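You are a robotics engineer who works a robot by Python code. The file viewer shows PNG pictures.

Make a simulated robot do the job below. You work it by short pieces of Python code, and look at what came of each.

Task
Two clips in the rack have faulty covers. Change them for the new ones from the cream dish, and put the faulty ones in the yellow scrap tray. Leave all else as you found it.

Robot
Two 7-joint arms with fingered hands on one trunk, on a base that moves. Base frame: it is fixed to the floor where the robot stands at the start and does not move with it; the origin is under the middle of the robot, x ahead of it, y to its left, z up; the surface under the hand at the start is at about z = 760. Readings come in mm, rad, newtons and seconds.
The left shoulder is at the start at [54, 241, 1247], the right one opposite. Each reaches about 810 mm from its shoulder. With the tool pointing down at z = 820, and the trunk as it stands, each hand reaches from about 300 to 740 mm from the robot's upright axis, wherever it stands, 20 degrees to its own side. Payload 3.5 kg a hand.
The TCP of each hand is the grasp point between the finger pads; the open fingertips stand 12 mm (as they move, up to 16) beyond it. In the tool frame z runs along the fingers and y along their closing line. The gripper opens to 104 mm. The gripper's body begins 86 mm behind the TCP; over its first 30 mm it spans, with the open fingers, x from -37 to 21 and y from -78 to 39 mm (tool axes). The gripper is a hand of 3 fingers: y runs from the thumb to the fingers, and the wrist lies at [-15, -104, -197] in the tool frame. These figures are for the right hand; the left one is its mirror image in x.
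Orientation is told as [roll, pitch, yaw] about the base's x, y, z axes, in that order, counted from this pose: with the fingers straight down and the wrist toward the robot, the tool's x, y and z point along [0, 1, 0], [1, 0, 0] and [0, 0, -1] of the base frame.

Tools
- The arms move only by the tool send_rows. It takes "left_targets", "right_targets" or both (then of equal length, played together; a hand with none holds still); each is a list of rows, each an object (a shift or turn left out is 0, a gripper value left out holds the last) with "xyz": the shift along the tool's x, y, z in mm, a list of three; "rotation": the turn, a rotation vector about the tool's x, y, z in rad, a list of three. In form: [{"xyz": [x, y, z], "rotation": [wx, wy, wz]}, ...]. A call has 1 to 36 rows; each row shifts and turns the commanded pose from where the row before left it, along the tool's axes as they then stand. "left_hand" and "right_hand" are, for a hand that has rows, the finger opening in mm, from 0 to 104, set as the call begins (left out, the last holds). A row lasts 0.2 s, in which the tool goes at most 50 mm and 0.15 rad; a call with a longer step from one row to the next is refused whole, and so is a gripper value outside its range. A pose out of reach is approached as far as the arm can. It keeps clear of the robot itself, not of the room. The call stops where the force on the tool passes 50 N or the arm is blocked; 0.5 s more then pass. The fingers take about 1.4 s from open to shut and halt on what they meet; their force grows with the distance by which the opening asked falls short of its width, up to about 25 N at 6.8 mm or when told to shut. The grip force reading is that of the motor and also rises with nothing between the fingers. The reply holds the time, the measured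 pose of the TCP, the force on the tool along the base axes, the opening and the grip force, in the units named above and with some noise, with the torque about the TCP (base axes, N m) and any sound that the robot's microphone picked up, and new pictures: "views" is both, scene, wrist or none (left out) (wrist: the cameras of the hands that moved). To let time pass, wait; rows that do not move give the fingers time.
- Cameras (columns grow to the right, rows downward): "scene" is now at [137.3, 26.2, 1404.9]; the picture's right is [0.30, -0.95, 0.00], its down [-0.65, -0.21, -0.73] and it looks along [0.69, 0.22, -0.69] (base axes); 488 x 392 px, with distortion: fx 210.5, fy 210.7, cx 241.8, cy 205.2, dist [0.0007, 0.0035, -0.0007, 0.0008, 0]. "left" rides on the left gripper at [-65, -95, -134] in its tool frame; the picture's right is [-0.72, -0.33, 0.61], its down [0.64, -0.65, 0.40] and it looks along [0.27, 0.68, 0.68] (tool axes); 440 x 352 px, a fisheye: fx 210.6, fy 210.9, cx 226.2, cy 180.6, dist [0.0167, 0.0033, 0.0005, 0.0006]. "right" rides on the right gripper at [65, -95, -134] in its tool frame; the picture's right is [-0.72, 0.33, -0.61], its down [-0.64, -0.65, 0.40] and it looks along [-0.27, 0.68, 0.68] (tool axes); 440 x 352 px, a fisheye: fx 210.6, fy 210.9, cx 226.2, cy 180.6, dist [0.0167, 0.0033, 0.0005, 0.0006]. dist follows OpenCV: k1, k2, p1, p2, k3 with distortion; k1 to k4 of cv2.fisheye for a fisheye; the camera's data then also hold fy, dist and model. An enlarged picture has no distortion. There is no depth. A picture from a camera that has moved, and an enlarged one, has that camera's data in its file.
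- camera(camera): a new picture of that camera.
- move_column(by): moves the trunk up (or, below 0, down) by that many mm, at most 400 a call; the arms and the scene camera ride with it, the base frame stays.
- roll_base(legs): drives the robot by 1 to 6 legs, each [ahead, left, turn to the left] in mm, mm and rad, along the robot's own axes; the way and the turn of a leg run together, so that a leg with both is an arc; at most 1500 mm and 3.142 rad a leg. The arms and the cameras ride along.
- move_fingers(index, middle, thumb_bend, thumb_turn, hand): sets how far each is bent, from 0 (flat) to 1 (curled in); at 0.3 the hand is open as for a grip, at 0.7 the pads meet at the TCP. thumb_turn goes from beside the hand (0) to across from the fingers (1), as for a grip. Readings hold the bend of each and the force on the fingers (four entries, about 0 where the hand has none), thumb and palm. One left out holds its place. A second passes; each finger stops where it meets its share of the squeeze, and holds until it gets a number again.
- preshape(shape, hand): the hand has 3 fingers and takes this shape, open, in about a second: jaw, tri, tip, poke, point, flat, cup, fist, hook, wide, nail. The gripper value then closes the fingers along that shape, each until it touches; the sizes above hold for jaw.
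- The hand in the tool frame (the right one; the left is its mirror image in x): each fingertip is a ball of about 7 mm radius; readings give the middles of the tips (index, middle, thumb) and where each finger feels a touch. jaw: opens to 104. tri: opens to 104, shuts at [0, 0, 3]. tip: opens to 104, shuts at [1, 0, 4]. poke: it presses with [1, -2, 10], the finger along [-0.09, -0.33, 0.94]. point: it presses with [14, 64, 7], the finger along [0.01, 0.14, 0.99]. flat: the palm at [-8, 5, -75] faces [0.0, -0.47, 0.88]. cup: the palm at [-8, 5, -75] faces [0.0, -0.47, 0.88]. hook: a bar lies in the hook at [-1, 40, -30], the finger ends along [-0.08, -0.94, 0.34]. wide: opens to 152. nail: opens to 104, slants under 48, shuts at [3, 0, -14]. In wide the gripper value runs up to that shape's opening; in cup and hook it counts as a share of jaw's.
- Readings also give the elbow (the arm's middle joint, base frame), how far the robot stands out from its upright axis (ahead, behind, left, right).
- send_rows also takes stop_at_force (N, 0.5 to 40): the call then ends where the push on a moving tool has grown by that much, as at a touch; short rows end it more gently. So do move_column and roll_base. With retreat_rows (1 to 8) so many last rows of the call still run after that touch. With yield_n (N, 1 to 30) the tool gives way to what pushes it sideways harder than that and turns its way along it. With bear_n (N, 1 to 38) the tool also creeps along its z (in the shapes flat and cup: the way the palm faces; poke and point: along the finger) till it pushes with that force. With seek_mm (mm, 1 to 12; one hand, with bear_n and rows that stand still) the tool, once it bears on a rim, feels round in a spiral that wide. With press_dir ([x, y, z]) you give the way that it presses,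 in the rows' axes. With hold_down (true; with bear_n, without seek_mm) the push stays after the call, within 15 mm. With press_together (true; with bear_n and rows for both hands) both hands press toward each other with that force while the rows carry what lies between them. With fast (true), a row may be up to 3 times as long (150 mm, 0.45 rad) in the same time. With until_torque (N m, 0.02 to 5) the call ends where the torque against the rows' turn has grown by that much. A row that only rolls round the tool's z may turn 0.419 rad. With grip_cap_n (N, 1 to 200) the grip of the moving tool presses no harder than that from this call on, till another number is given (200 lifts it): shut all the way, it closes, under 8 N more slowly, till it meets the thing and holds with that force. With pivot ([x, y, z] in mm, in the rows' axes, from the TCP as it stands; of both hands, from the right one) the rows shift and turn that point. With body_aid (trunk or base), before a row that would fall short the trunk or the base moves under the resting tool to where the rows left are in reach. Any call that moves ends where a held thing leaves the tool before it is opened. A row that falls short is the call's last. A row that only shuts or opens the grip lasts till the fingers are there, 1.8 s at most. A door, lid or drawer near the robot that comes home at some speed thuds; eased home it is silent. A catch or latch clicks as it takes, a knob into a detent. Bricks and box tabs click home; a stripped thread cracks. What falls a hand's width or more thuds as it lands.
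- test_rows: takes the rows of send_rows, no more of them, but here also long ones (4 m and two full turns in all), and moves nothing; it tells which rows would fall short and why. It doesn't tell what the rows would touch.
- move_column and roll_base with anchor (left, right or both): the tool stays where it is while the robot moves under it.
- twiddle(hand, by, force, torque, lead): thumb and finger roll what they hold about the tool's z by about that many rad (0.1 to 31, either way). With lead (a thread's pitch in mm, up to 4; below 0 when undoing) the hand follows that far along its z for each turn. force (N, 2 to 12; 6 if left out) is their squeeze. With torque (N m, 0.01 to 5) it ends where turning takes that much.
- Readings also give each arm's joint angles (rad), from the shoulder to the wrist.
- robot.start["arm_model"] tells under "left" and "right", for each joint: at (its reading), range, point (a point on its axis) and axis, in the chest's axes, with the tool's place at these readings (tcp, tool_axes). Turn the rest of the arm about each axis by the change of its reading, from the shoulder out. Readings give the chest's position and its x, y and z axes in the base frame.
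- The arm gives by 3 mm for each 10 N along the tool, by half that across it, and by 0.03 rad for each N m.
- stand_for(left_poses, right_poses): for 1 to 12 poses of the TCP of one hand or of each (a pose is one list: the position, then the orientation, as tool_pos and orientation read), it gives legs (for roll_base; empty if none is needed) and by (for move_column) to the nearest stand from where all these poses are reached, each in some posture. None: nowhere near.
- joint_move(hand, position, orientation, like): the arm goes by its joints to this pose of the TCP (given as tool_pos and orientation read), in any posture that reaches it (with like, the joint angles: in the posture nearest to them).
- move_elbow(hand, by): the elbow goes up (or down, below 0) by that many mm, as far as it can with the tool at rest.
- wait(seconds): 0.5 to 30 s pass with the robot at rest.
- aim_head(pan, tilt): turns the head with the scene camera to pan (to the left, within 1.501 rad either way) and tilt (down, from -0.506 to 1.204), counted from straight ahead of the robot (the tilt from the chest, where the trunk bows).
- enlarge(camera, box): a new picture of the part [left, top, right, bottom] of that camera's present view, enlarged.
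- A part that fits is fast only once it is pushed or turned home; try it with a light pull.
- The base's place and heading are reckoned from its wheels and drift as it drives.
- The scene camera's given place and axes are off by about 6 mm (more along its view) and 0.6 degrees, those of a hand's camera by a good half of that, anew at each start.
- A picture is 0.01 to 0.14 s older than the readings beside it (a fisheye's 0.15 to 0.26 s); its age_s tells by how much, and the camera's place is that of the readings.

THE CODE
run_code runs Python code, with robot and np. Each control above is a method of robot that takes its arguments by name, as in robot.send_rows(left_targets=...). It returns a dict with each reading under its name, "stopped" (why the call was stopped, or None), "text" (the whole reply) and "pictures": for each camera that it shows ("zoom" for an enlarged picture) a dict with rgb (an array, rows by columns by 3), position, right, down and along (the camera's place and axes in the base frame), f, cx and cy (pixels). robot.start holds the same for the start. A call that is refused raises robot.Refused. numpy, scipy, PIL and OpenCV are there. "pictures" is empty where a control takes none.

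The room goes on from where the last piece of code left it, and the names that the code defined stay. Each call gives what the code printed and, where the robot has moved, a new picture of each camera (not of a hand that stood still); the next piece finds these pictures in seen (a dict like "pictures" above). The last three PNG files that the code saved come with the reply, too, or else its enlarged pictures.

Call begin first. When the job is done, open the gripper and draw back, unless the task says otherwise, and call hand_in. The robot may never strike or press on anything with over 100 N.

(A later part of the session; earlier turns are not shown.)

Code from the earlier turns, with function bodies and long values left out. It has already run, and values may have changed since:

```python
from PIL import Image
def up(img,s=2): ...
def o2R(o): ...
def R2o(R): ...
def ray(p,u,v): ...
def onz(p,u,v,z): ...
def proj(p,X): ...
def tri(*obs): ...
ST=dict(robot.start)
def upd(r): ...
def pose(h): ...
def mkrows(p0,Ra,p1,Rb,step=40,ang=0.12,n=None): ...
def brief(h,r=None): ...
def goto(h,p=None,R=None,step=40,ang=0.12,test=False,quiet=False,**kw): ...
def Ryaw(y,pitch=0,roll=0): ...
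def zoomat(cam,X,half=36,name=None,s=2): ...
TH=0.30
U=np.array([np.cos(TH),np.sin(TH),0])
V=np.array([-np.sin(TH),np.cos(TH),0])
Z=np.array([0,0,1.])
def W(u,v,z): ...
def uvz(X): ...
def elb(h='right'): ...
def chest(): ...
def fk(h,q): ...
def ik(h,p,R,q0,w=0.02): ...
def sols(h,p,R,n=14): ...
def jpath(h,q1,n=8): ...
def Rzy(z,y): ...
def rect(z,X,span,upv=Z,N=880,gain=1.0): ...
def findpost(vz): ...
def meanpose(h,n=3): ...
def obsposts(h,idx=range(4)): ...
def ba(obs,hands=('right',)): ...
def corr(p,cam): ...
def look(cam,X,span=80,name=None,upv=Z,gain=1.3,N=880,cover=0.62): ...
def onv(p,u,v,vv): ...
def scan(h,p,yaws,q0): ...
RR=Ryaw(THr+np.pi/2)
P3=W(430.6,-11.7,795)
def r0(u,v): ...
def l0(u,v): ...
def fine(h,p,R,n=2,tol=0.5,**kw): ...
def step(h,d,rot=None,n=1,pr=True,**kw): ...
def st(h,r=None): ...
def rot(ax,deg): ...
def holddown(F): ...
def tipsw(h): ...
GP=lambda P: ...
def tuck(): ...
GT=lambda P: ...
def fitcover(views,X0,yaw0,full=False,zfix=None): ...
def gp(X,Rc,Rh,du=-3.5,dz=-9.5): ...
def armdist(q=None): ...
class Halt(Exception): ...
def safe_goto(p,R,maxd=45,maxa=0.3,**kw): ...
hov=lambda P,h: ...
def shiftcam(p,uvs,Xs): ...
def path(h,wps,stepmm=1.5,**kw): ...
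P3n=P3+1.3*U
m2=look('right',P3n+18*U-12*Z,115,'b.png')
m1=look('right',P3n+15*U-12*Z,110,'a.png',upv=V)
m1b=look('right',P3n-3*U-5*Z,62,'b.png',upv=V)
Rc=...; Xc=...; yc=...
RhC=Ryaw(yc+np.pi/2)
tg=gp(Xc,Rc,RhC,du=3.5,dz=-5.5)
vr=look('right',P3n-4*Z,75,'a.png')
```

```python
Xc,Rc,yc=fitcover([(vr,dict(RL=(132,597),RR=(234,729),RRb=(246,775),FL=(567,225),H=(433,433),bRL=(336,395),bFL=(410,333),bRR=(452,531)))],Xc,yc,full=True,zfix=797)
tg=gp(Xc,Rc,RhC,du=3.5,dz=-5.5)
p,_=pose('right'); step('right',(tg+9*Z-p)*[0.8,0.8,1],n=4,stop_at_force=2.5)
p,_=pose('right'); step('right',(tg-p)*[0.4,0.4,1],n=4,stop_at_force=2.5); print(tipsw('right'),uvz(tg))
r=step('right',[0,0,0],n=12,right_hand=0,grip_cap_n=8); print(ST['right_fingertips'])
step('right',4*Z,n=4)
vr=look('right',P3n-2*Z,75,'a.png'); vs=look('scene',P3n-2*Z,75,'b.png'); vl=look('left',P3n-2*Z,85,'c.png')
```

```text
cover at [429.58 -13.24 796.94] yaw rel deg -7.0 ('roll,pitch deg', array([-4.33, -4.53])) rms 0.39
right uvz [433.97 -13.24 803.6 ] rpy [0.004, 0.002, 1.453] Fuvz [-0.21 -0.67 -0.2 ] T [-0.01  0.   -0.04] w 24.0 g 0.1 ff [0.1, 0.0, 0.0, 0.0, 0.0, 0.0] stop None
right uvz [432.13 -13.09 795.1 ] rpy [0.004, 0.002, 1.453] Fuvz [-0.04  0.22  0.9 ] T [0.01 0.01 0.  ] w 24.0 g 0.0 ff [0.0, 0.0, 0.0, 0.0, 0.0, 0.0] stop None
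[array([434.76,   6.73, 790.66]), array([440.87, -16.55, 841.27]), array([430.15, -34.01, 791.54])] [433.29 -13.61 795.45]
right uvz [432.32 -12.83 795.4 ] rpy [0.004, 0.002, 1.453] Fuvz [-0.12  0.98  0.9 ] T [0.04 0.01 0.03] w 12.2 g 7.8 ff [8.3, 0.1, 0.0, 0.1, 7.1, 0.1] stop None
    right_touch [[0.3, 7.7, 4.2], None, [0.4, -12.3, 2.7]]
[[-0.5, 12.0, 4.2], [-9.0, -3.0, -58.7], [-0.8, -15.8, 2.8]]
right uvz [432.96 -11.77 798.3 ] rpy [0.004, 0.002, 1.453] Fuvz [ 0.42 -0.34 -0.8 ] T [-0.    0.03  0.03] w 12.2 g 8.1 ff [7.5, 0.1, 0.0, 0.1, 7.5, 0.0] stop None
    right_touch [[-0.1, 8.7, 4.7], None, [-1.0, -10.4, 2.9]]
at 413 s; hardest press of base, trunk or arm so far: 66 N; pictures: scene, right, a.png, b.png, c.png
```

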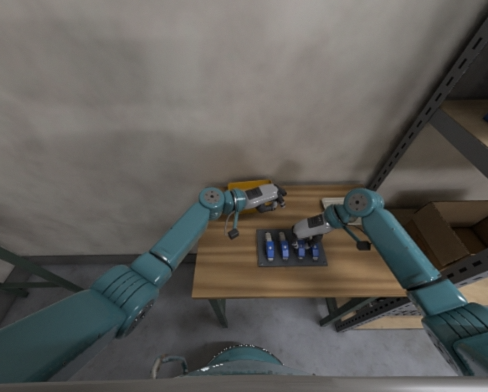

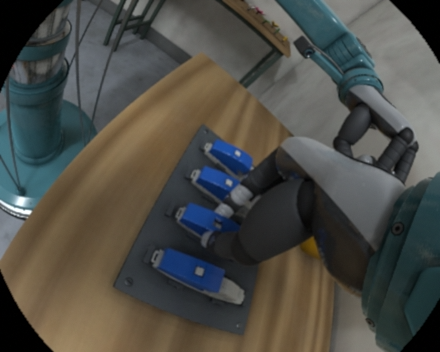

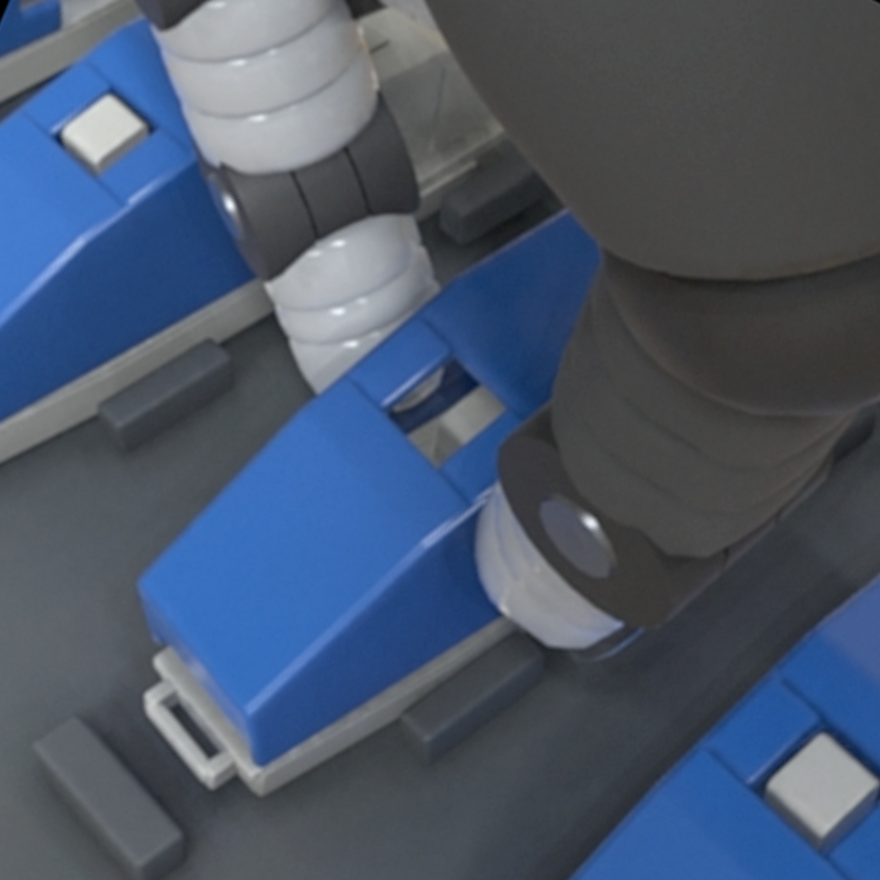

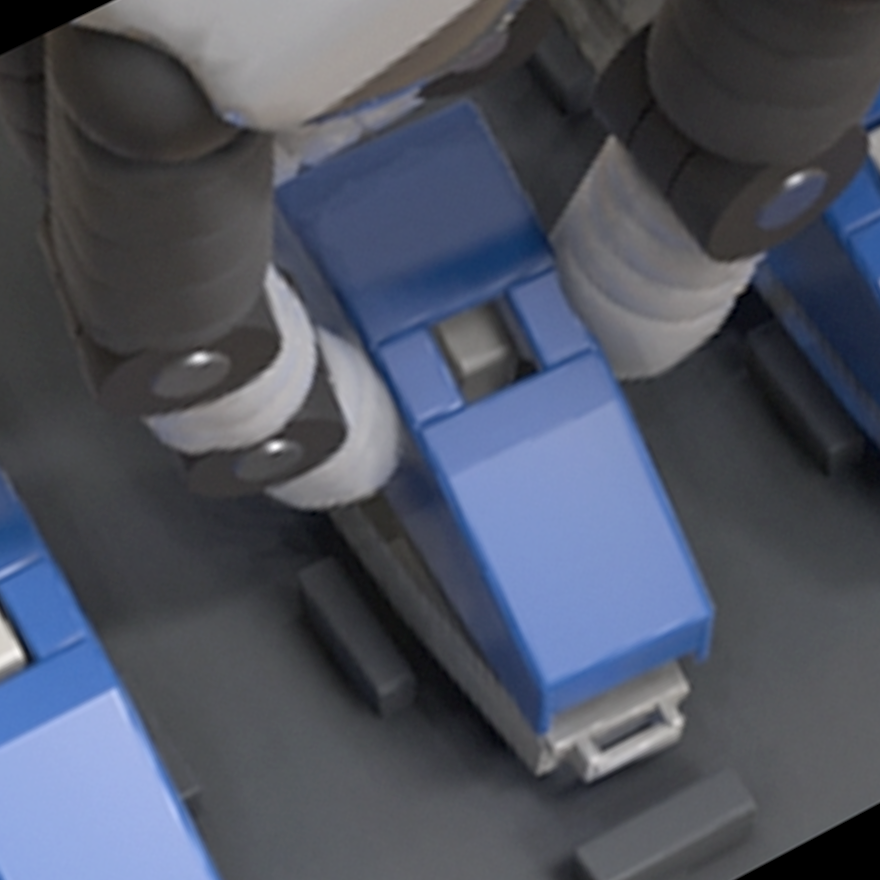

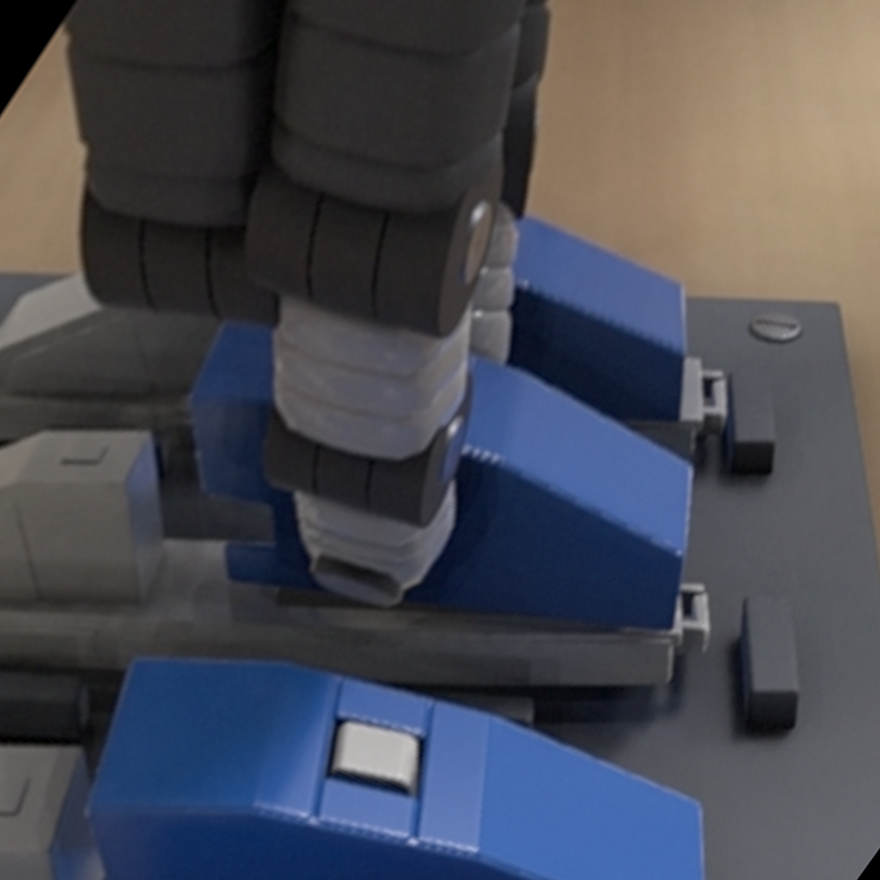

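```python
step('right',-2.0*U+0.6*V,rot=np.radians(1.5)*Z,n=3,stop_at_force=2.5)
r=step('right',-5*Z,n=8,stop_at_force=2)
vr=look('right',P3n+10*U-10*Z,110,'a.png'); vs=look('scene',P3n+10*U-10*Z,110,'b.png'); vl=look('left',P3n+20*U-10*Z,120,'c.png')
```

```text
right uvz [430.8  -12.67 798.8 ] rpy [0.006, -0.006, 1.481] Fuvz [0.44 0.07 0.7 ] T [-0.02  0.01  0.01] w 12.2 g 7.7 ff [7.5, 0.0, 0.0, 0.1, 7.6, 0.0] stop None
    right_touch [[-0.1, 7.4, 4.7], None, [0.1, -11.1, 2.9]]
right uvz [430.15 -12.06 794.8 ] rpy [0.008, -0.006, 1.483] Fuvz [ 0.23 -0.28  1.  ] T [-0.    0.02 -0.02] w 12.2 g 8.1 ff [7.9, 0.1, 0.1, 0.0, 7.5, 0.0] stop None
    right_touch [[0.3, 8.6, 4.4], None, [0.7, -10.8, 3.5]]
at 415 s; hardest press of base, trunk or arm so far: 66 N; pictures: scene, right, a.png, b.png, c.png
```

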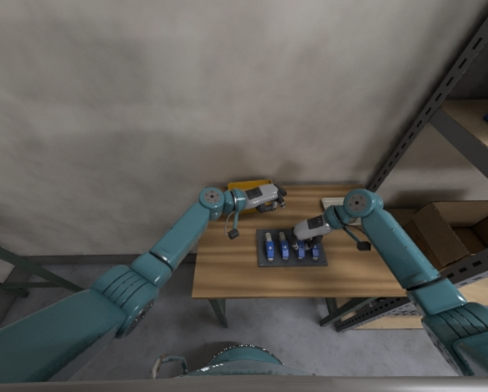

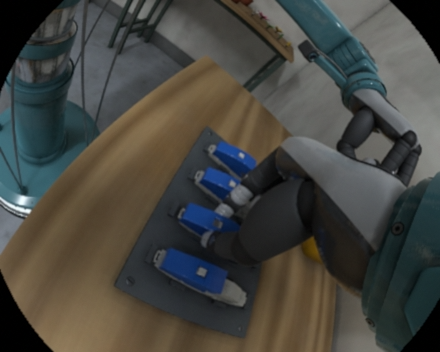

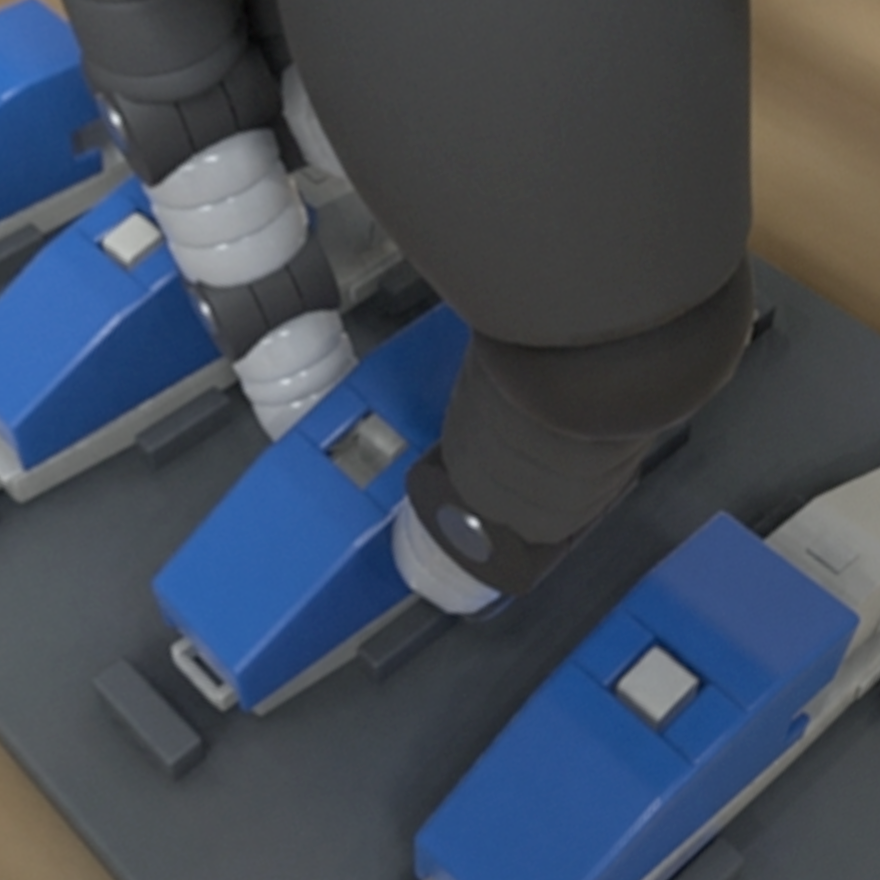

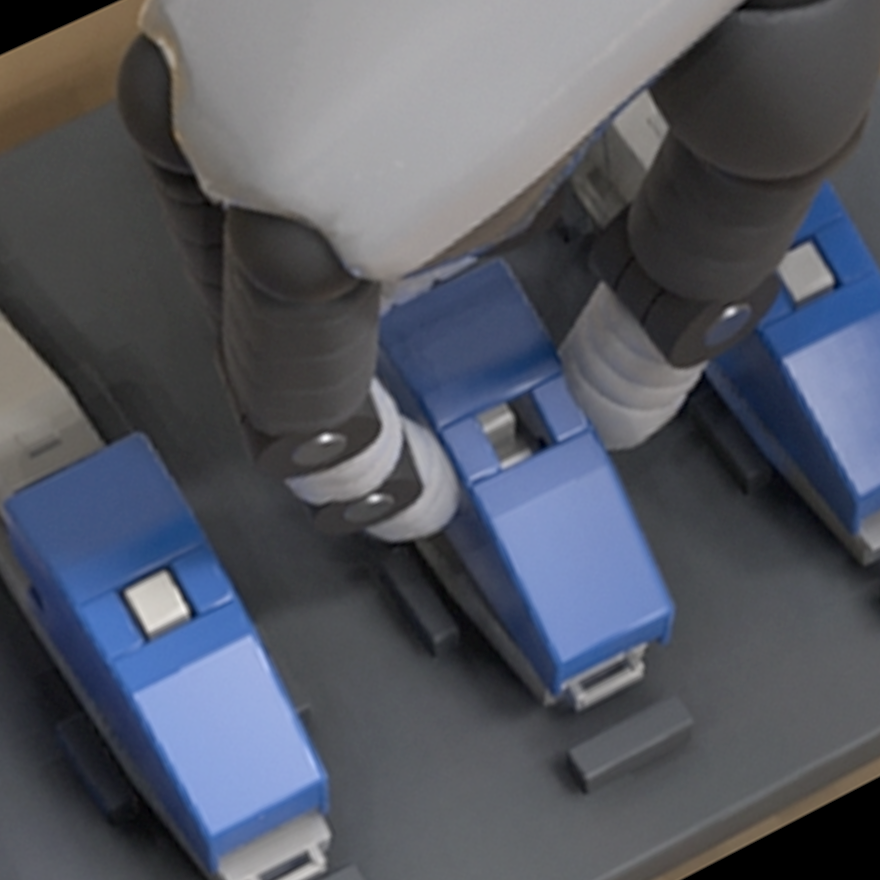

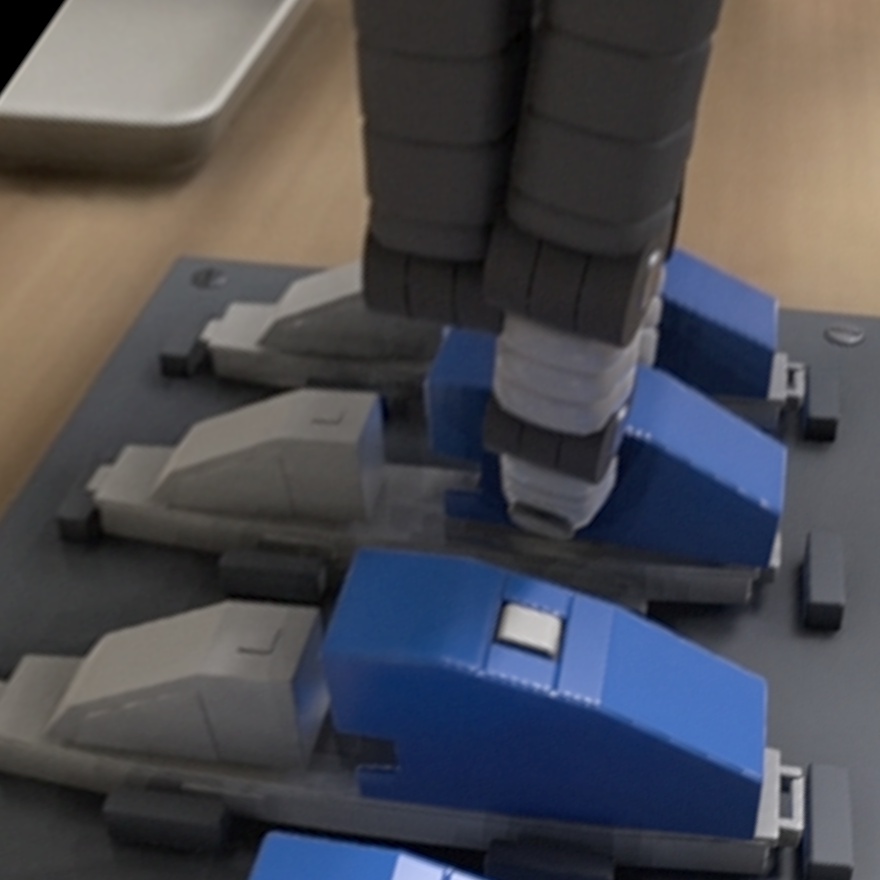

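```python
step('right',3.5*Z+1.0*U,n=4)
vl=look('left',P3n+20*U-10*Z,120,'a.png')
step('right',2.5*Z,n=3)
vl=look('left',P3n+20*U-10*Z,120,'c.png'); vs=look('scene',P3n+10*U-10*Z,110,'b.png')
```

```text
right uvz [431.86 -12.27 797.3 ] rpy [0.007, -0.004, 1.481] Fuvz [-0.57 -0.14  0.3 ] T [-0.02  0.02 -0.02] w 12.2 g 7.5 ff [7.6, 0.0, 0.0, 0.0, 7.5, 0.1] stop None
    right_touch [[0.0, 7.3, 5.2], None, [0.6, -10.2, 3.0]]
right uvz [432.72 -12.54 799.8 ] rpy [0.007, -0.004, 1.481] Fuvz [-0.08 -0.6  -0.4 ] T [0.   0.01 0.04] w 12.2 g 8.0 ff [7.5, 0.0, 0.1, 0.1, 7.6, 0.1] stop None
    right_touch [[0.3, 8.2, 4.4], None, [0.4, -11.0, 3.6]]
at 417 s; hardest press of base, trunk or arm so far: 66 N; pictures: scene, right, a.png, c.png, b.png
```

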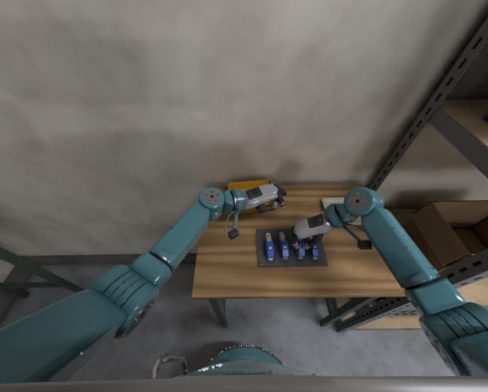

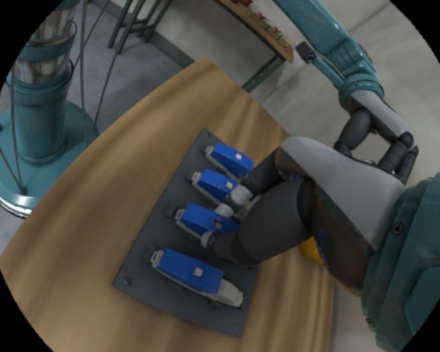

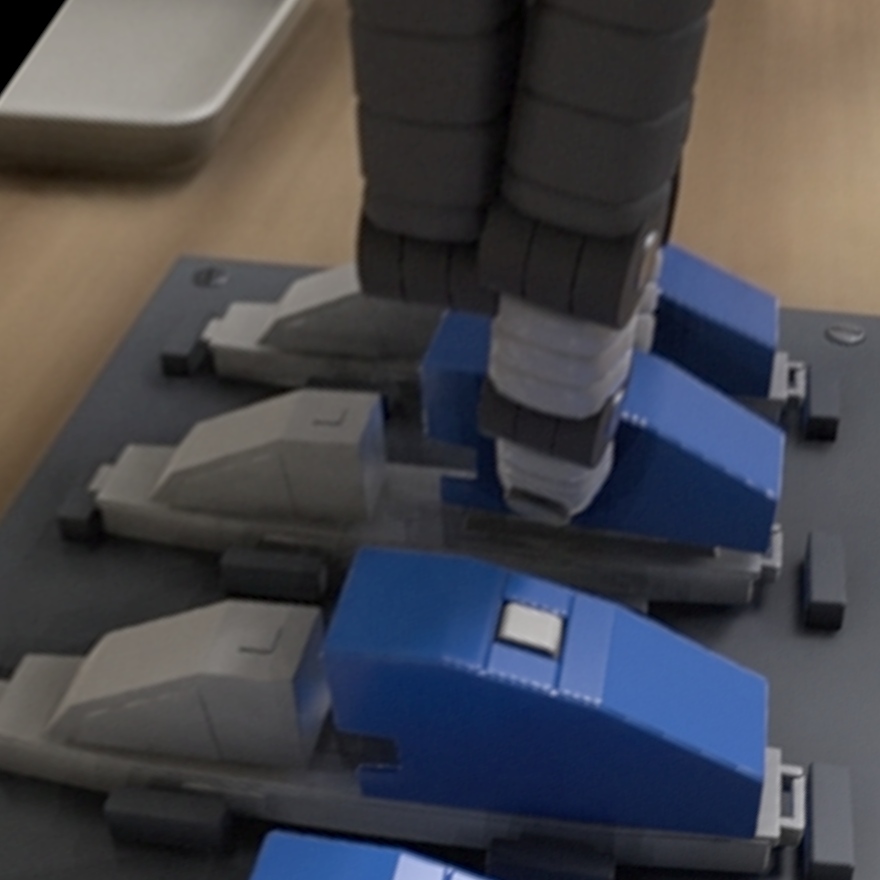

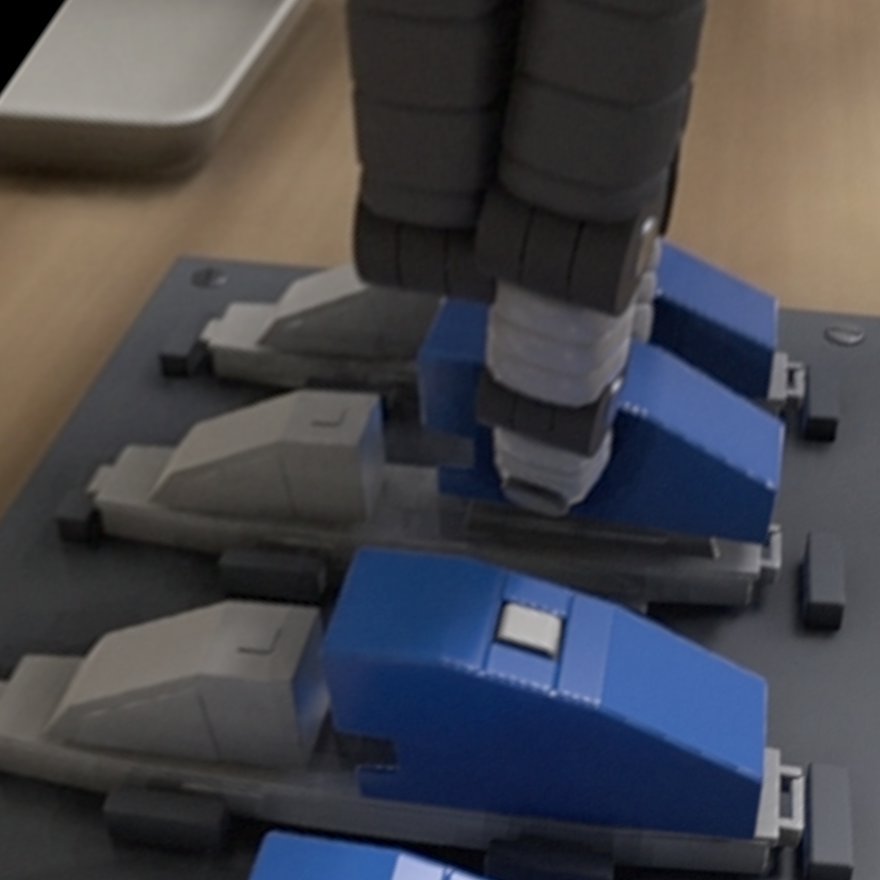

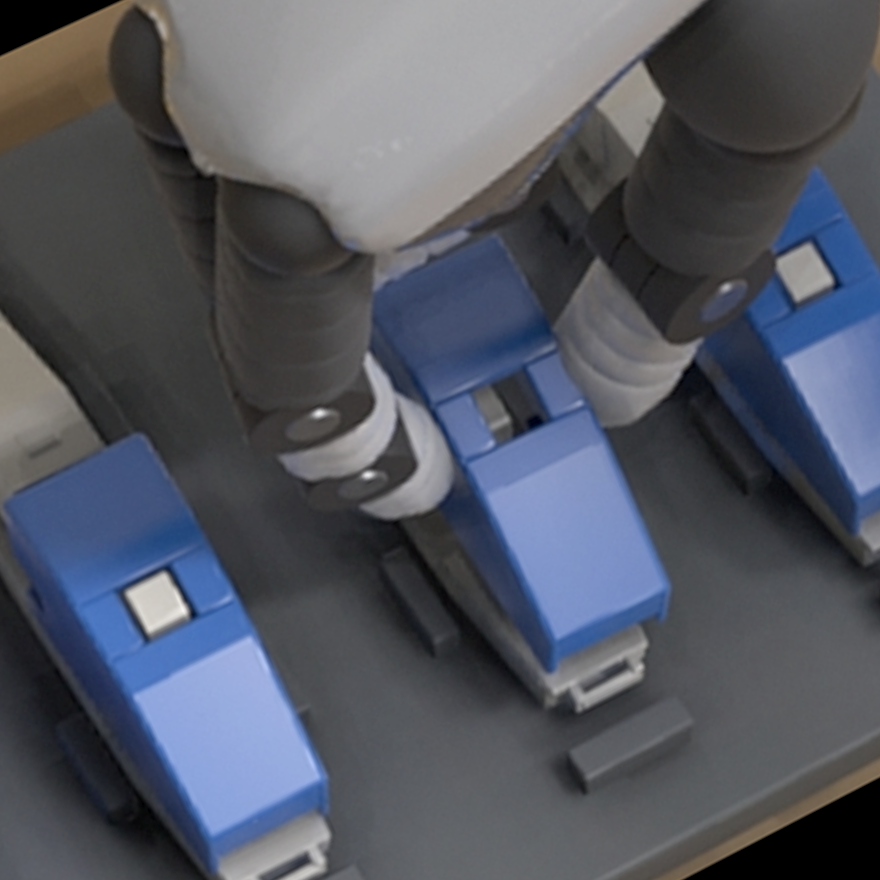

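```python
step('right',3*Z+4.0*U+1.5*V,rot=np.radians(3.5)*V+np.radians(1.5)*Z+np.radians(2)*U,n=5,stop_at_force=2.5)
vr=look('right',P3n+0*Z,75,'a.png'); vs=look('scene',P3n+0*Z,75,'b.png'); vl=look('left',P3n+0*Z,85,'c.png')
```

```text
right uvz [435.55 -11.53 803.2 ] rpy [0.068, -0.036, 1.508] Fuvz [ 0.21  0.35 -0.1 ] T [0.02 0.04 0.  ] w 12.2 g 7.9 ff [7.5, 0.1, 0.0, 0.0, 7.5, 0.0] stop None
    right_touch [[0.1, 8.5, 4.9], None, [0.9, -11.1, 3.5]]
at 419 s; hardest press of base, trunk or arm so far: 66 N; pictures: scene, right, a.png, b.png, c.png
```

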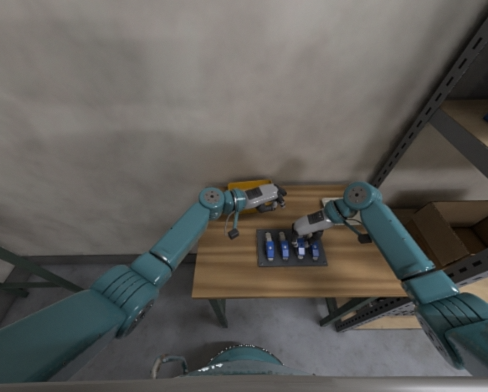

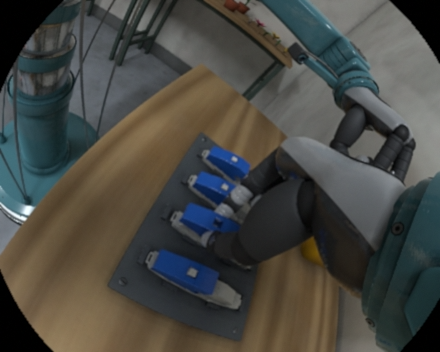

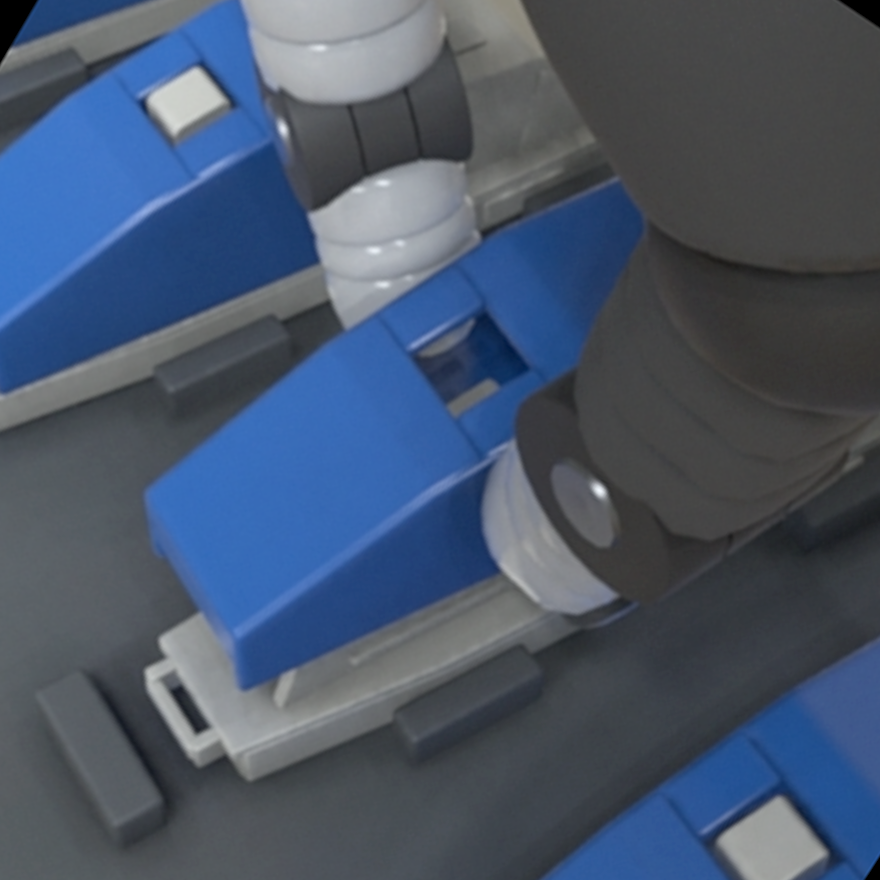

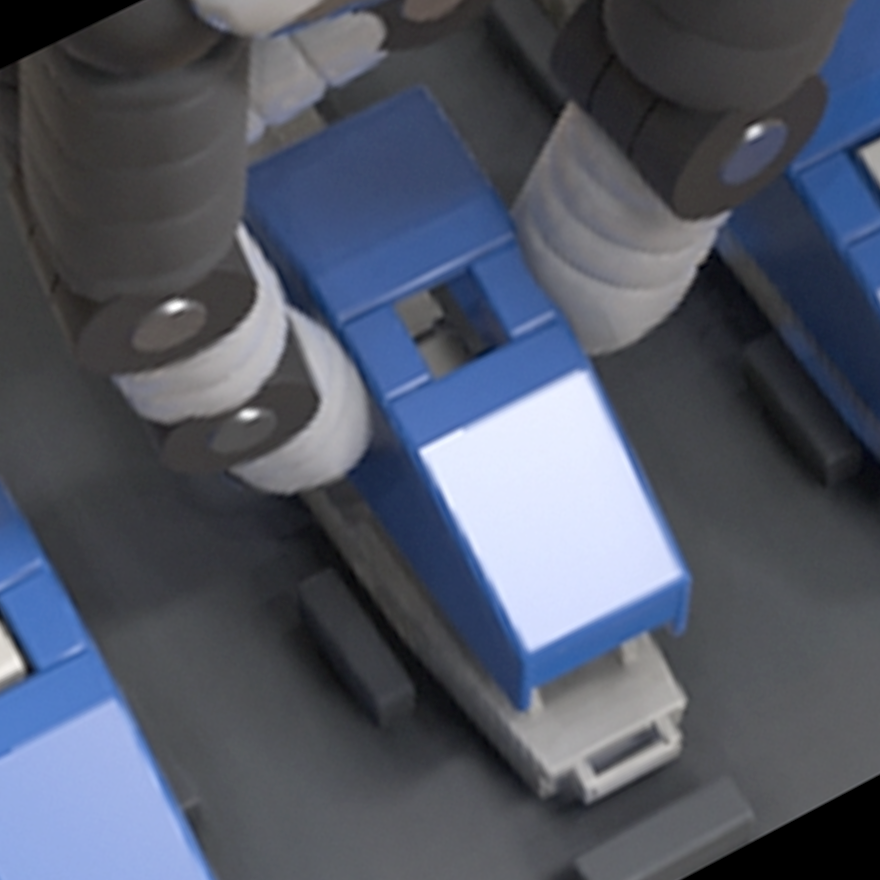

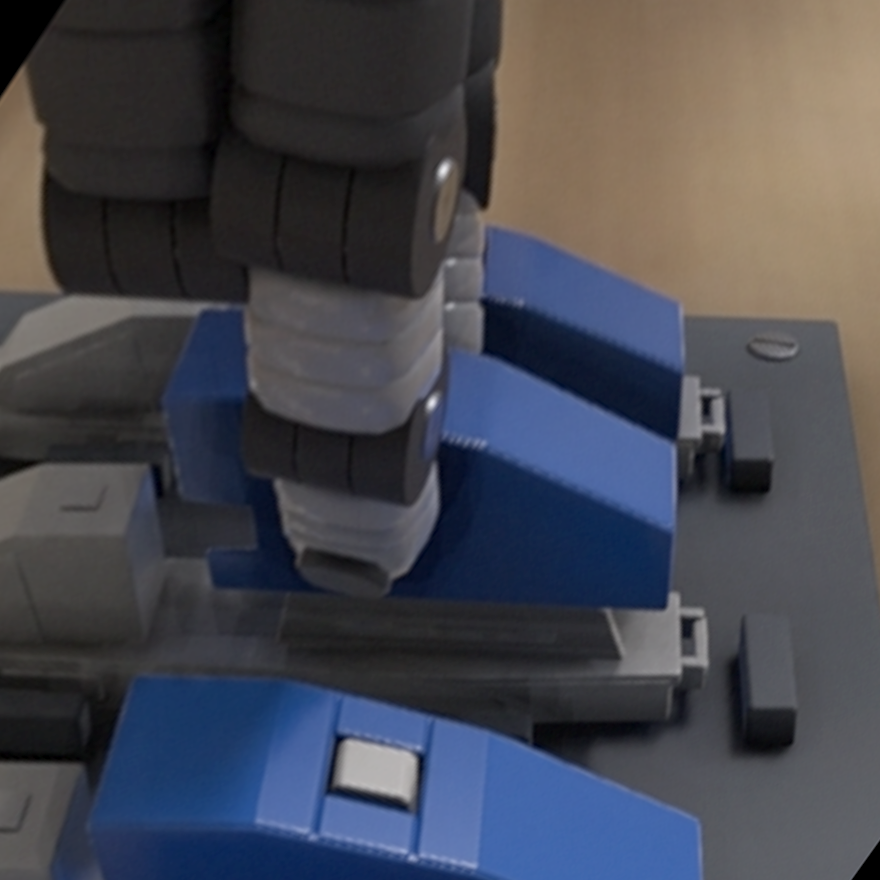

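```python
bl,br=onz(vr,158,638,775.3),onz(vr,238,756,775.3)
print(uvz(bl),uvz(br),np.linalg.norm(bl-br))
vs2=shiftcam(vs,[(548,770),(686,701)],[bl,br]); vl2=shiftcam(vl,[(676,676),(678,593)],[bl,br])
views=[(vr,dict(RL=(145,492),RR=(234,636),RRb=(243,690),H=(470,365),bRL=(378,315),bFL=(455,264),bRR=(482,458))),
(vs2,dict(RL=(527,657),RR=(690,578),RLb=(523,711),RRb=(681,634),H=(451,323),bFL=(340,324),bFR=(517,236))),
(vl2,dict(FL=(165,400),FLb=(215,588),RLb=(666,609),RL=(672,530),RR=(675,441)))]
Xc,Rc,yc=fitcover(views,P3+8*Z,TH,full=True)
mid=(bl+br)/2; d=bl-br; d/=np.linalg.norm(d); ax=np.cross(d,Z)
print('body yaw',np.degrees(np.arctan2(ax@V,ax@U)),'post',uvz(mid+29.3*ax))
for v,n in((vr,'a'),(vs,'b'),(vl,'c')): Image.fromarray(v['rgb']).save(n+'.png')
st('right');st('left')
```

```text
[406.37  -4.54 775.3 ] [406.67 -18.99 775.3 ] 14.4449063657894
cover at [434.44 -12.16 804.85] yaw rel deg -1.5 ('roll,pitch deg', array([ 2.05, -0.23])) rms 0.64
body yaw 1.1701296879223313 post [435.81 -11.17 775.3 ]
right uvz [435.55 -11.53 803.2 ] rpy [0.068, -0.036, 1.508] Fuvz [ 0.21  0.35 -0.1 ] T [0.02 0.04 0.  ] w 12.2 g 7.9 ff [7.5, 0.1, 0.0, 0.0, 7.5, 0.0] stop None
left uvz [531.57  42.72 875.8 ] rpy [-0.002, -0.731, -1.256] Fuvz [ 1.6   0.76 -0.2 ] T [-0.01  0.03 -0.01] w 0.0 g 0.0 ff [0.0, 0.0, 0.0, 0.0, 0.0, 0.1] stop None
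at 419 s; hardest press of base, trunk or arm so far: 66 N; pictures: a.png, b.png, c.png
```

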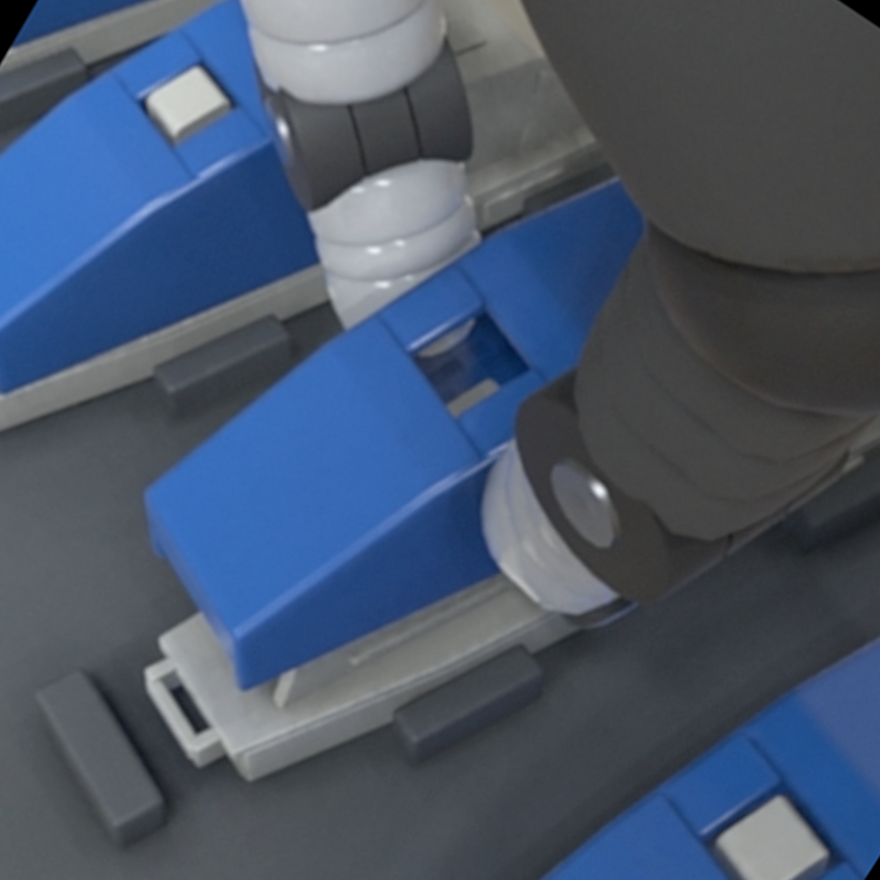

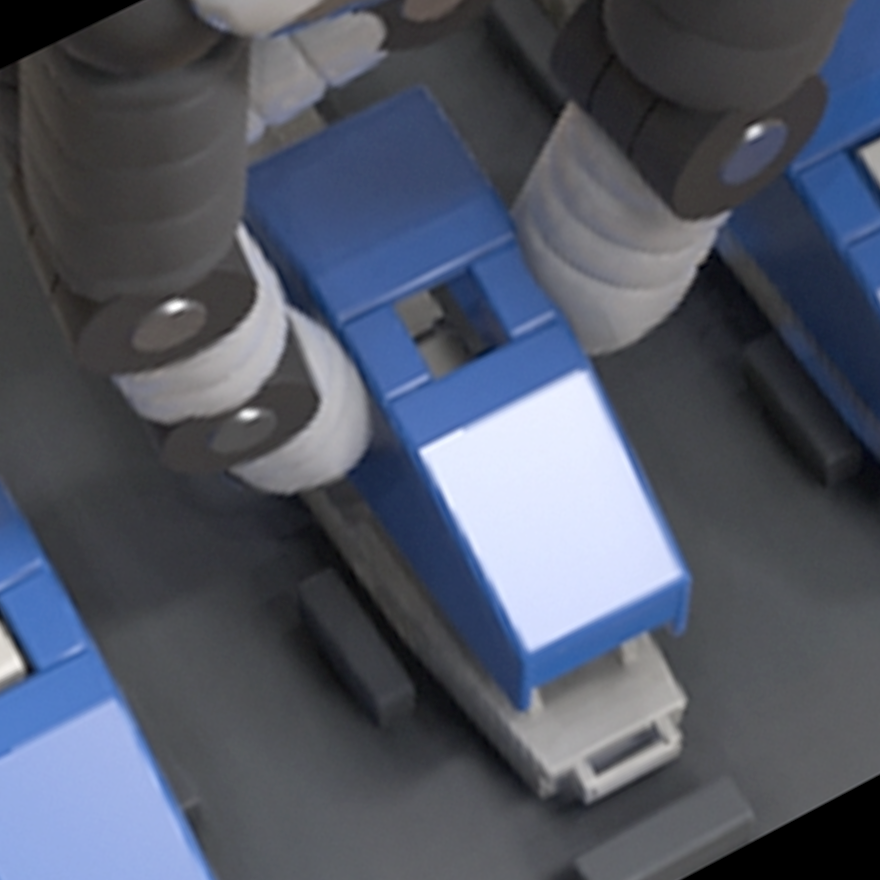

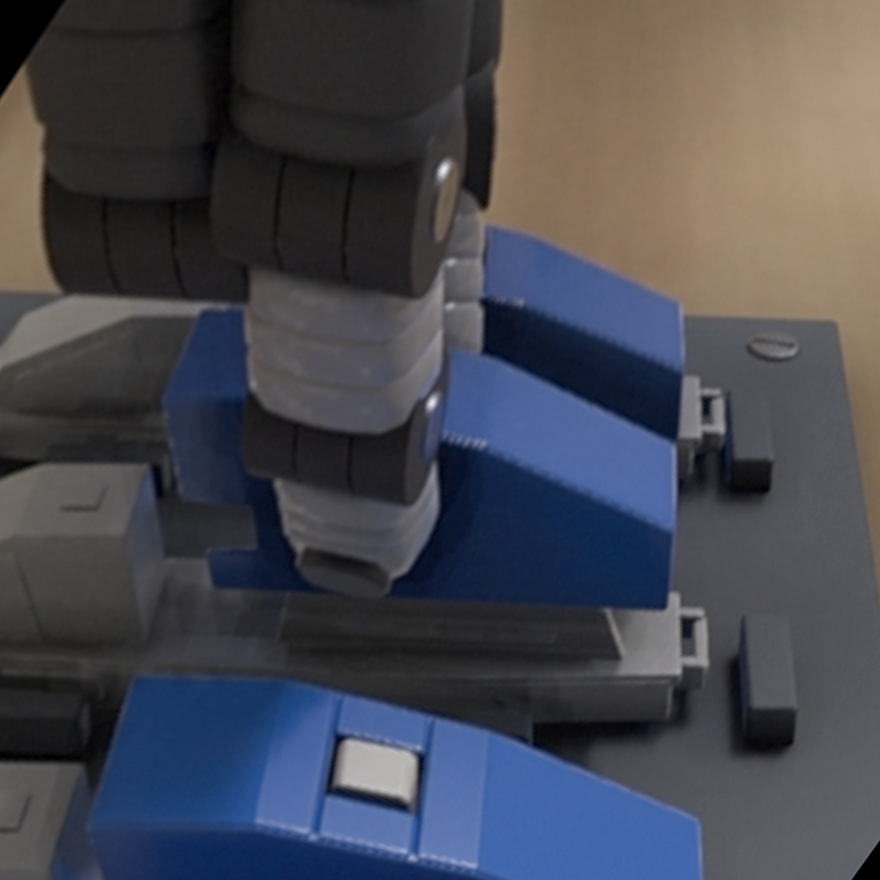

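```python
p0,R0=pose('right')
r=step('right',1.5*U+0.6*V-4*Z,rot=np.radians(-1.5)*U+np.radians(1.0)*Z,n=4,stop_at_force=3)
Xl=W(428,-11,790)
vr=look('right',Xl,85,'a.png'); vs=look('scene',Xl,85,'b.png'); vl=look('left',Xl,85,'c.png')
```

```text
right uvz [436.47 -13.28 799.  ] rpy [0.089, -0.038, 1.522] Fuvz [-0.22 -0.04  1.  ] T [-0.01  0.01  0.  ] w 12.2 g 8.1 ff [7.6, 0.1, 0.0, 0.0, 7.4, 0.0] stop None
    right_touch [[0.2, 7.5, 4.2], None, [-0.5, -10.8, 3.7]]
at 420 s; hardest press of base, trunk or arm so far: 66 N; pictures: scene, right, a.png, b.png, c.png
```

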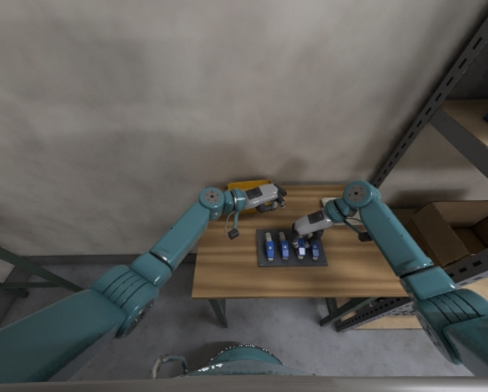

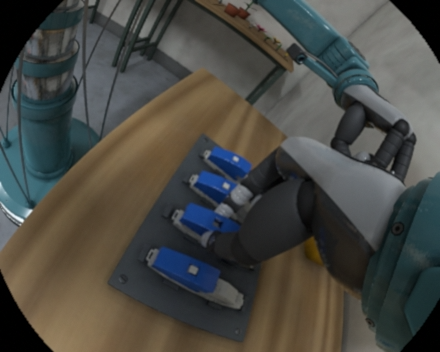

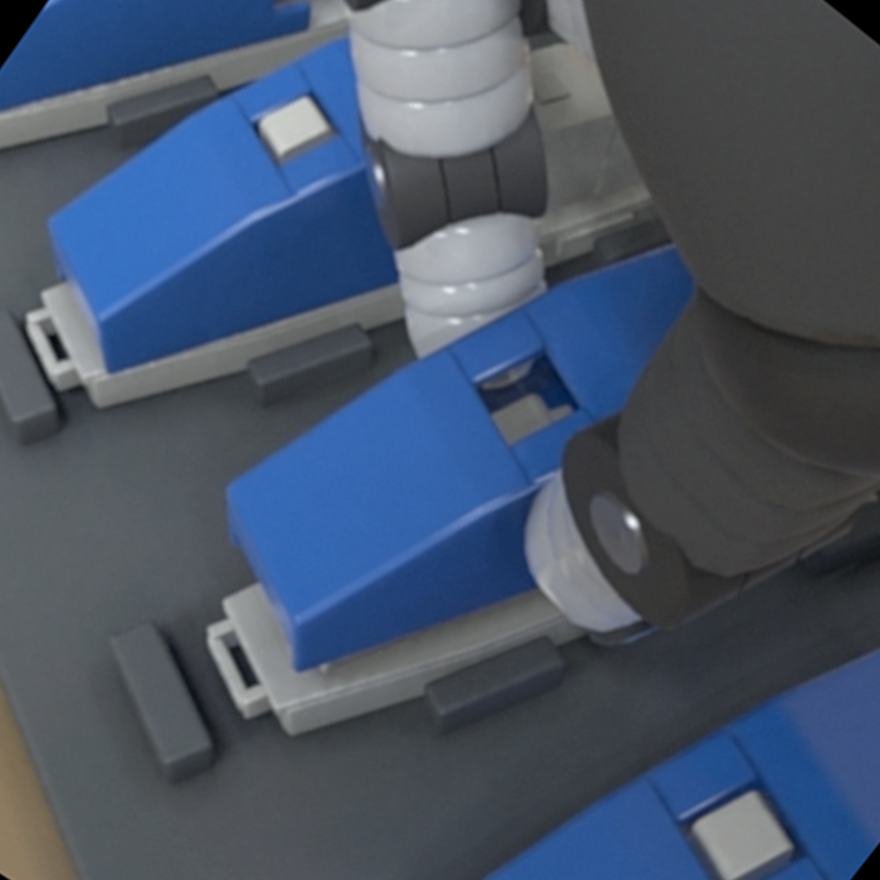

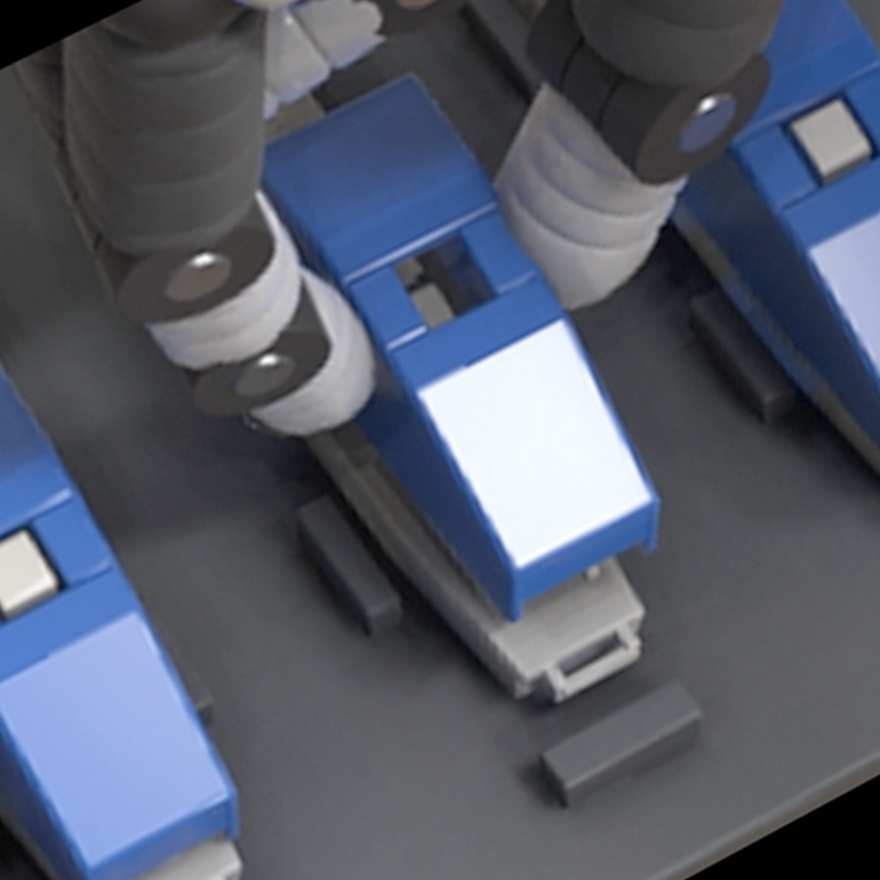

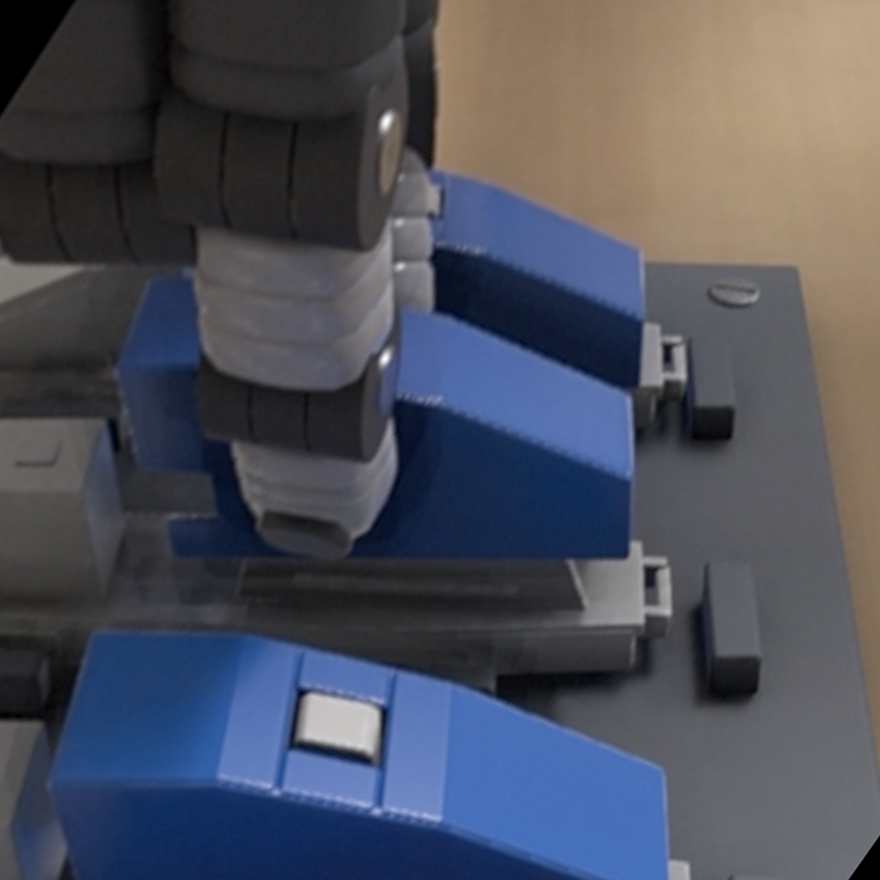

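```python
def refit(cr,cs,cl,pr,ps,pl):
    bl,br=onz(vr,*cr[0],775.3),onz(vr,*cr[1],775.3)
    vs2=shiftcam(vs,cs,[bl,br]); vl2=shiftcam(vl,cl,[bl,br])
    Xc,Rc,yc=fitcover([(vr,pr),(vs2,ps),(vl2,pl)],P3+8*Z,TH,full=True)
    mid=(bl+br)/2; d=bl-br; print('base w',np.linalg.norm(d)); d/=np.linalg.norm(d); ax=np.cross(d,Z)
    print('rear mid',uvz(mid),'body yaw',np.degrees(np.arctan2(ax@V,ax@U)),'post(axis U)',uvz(mid+29.3*U))
    print('cover rear mid',uvz(Xc+Rc@np.array([-26.6,0,-19.2])))
    return Xc,Rc,mid,vs2,vl2
Xc,Rc,mid,vs2,vl2=refit([(223,599),(287,715)],[(519,670),(645,608)],[(639,627),(641,544)],
 dict(RL=(228,488),RR=(296,619),RRb=(301,670),H=(528,398),bRL=(450,348),bFL=(522,307),bRR=(530,484)),
 dict(RL=(511,573),RR=(660,501),RLb=(510,622),RRb=(651,551),H=(447,282),bFL=(346,281),bFR=(501,204),bRL=(390,352),bRR=(540,276)),
 dict(FL=(118,360),FLb=(172,556),RLb=(628,559),RL=(631,479),RR=(632,393)))
```

```text
cover at [433.15 -18.57 803.27] yaw rel deg -0.8 ('roll,pitch deg', array([3.05, 0.19])) rms 0.66
base w 14.905701936851894
rear mid [404.98 -16.91 775.3 ] body yaw 2.1534246869154585 post(axis U) [434.28 -16.91 775.3 ]
cover rear mid [406.5  -17.16 784.19]
at 420 s; hardest press of base, trunk or arm so far: 66 N; pictures: none, as the robot has not moved
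```

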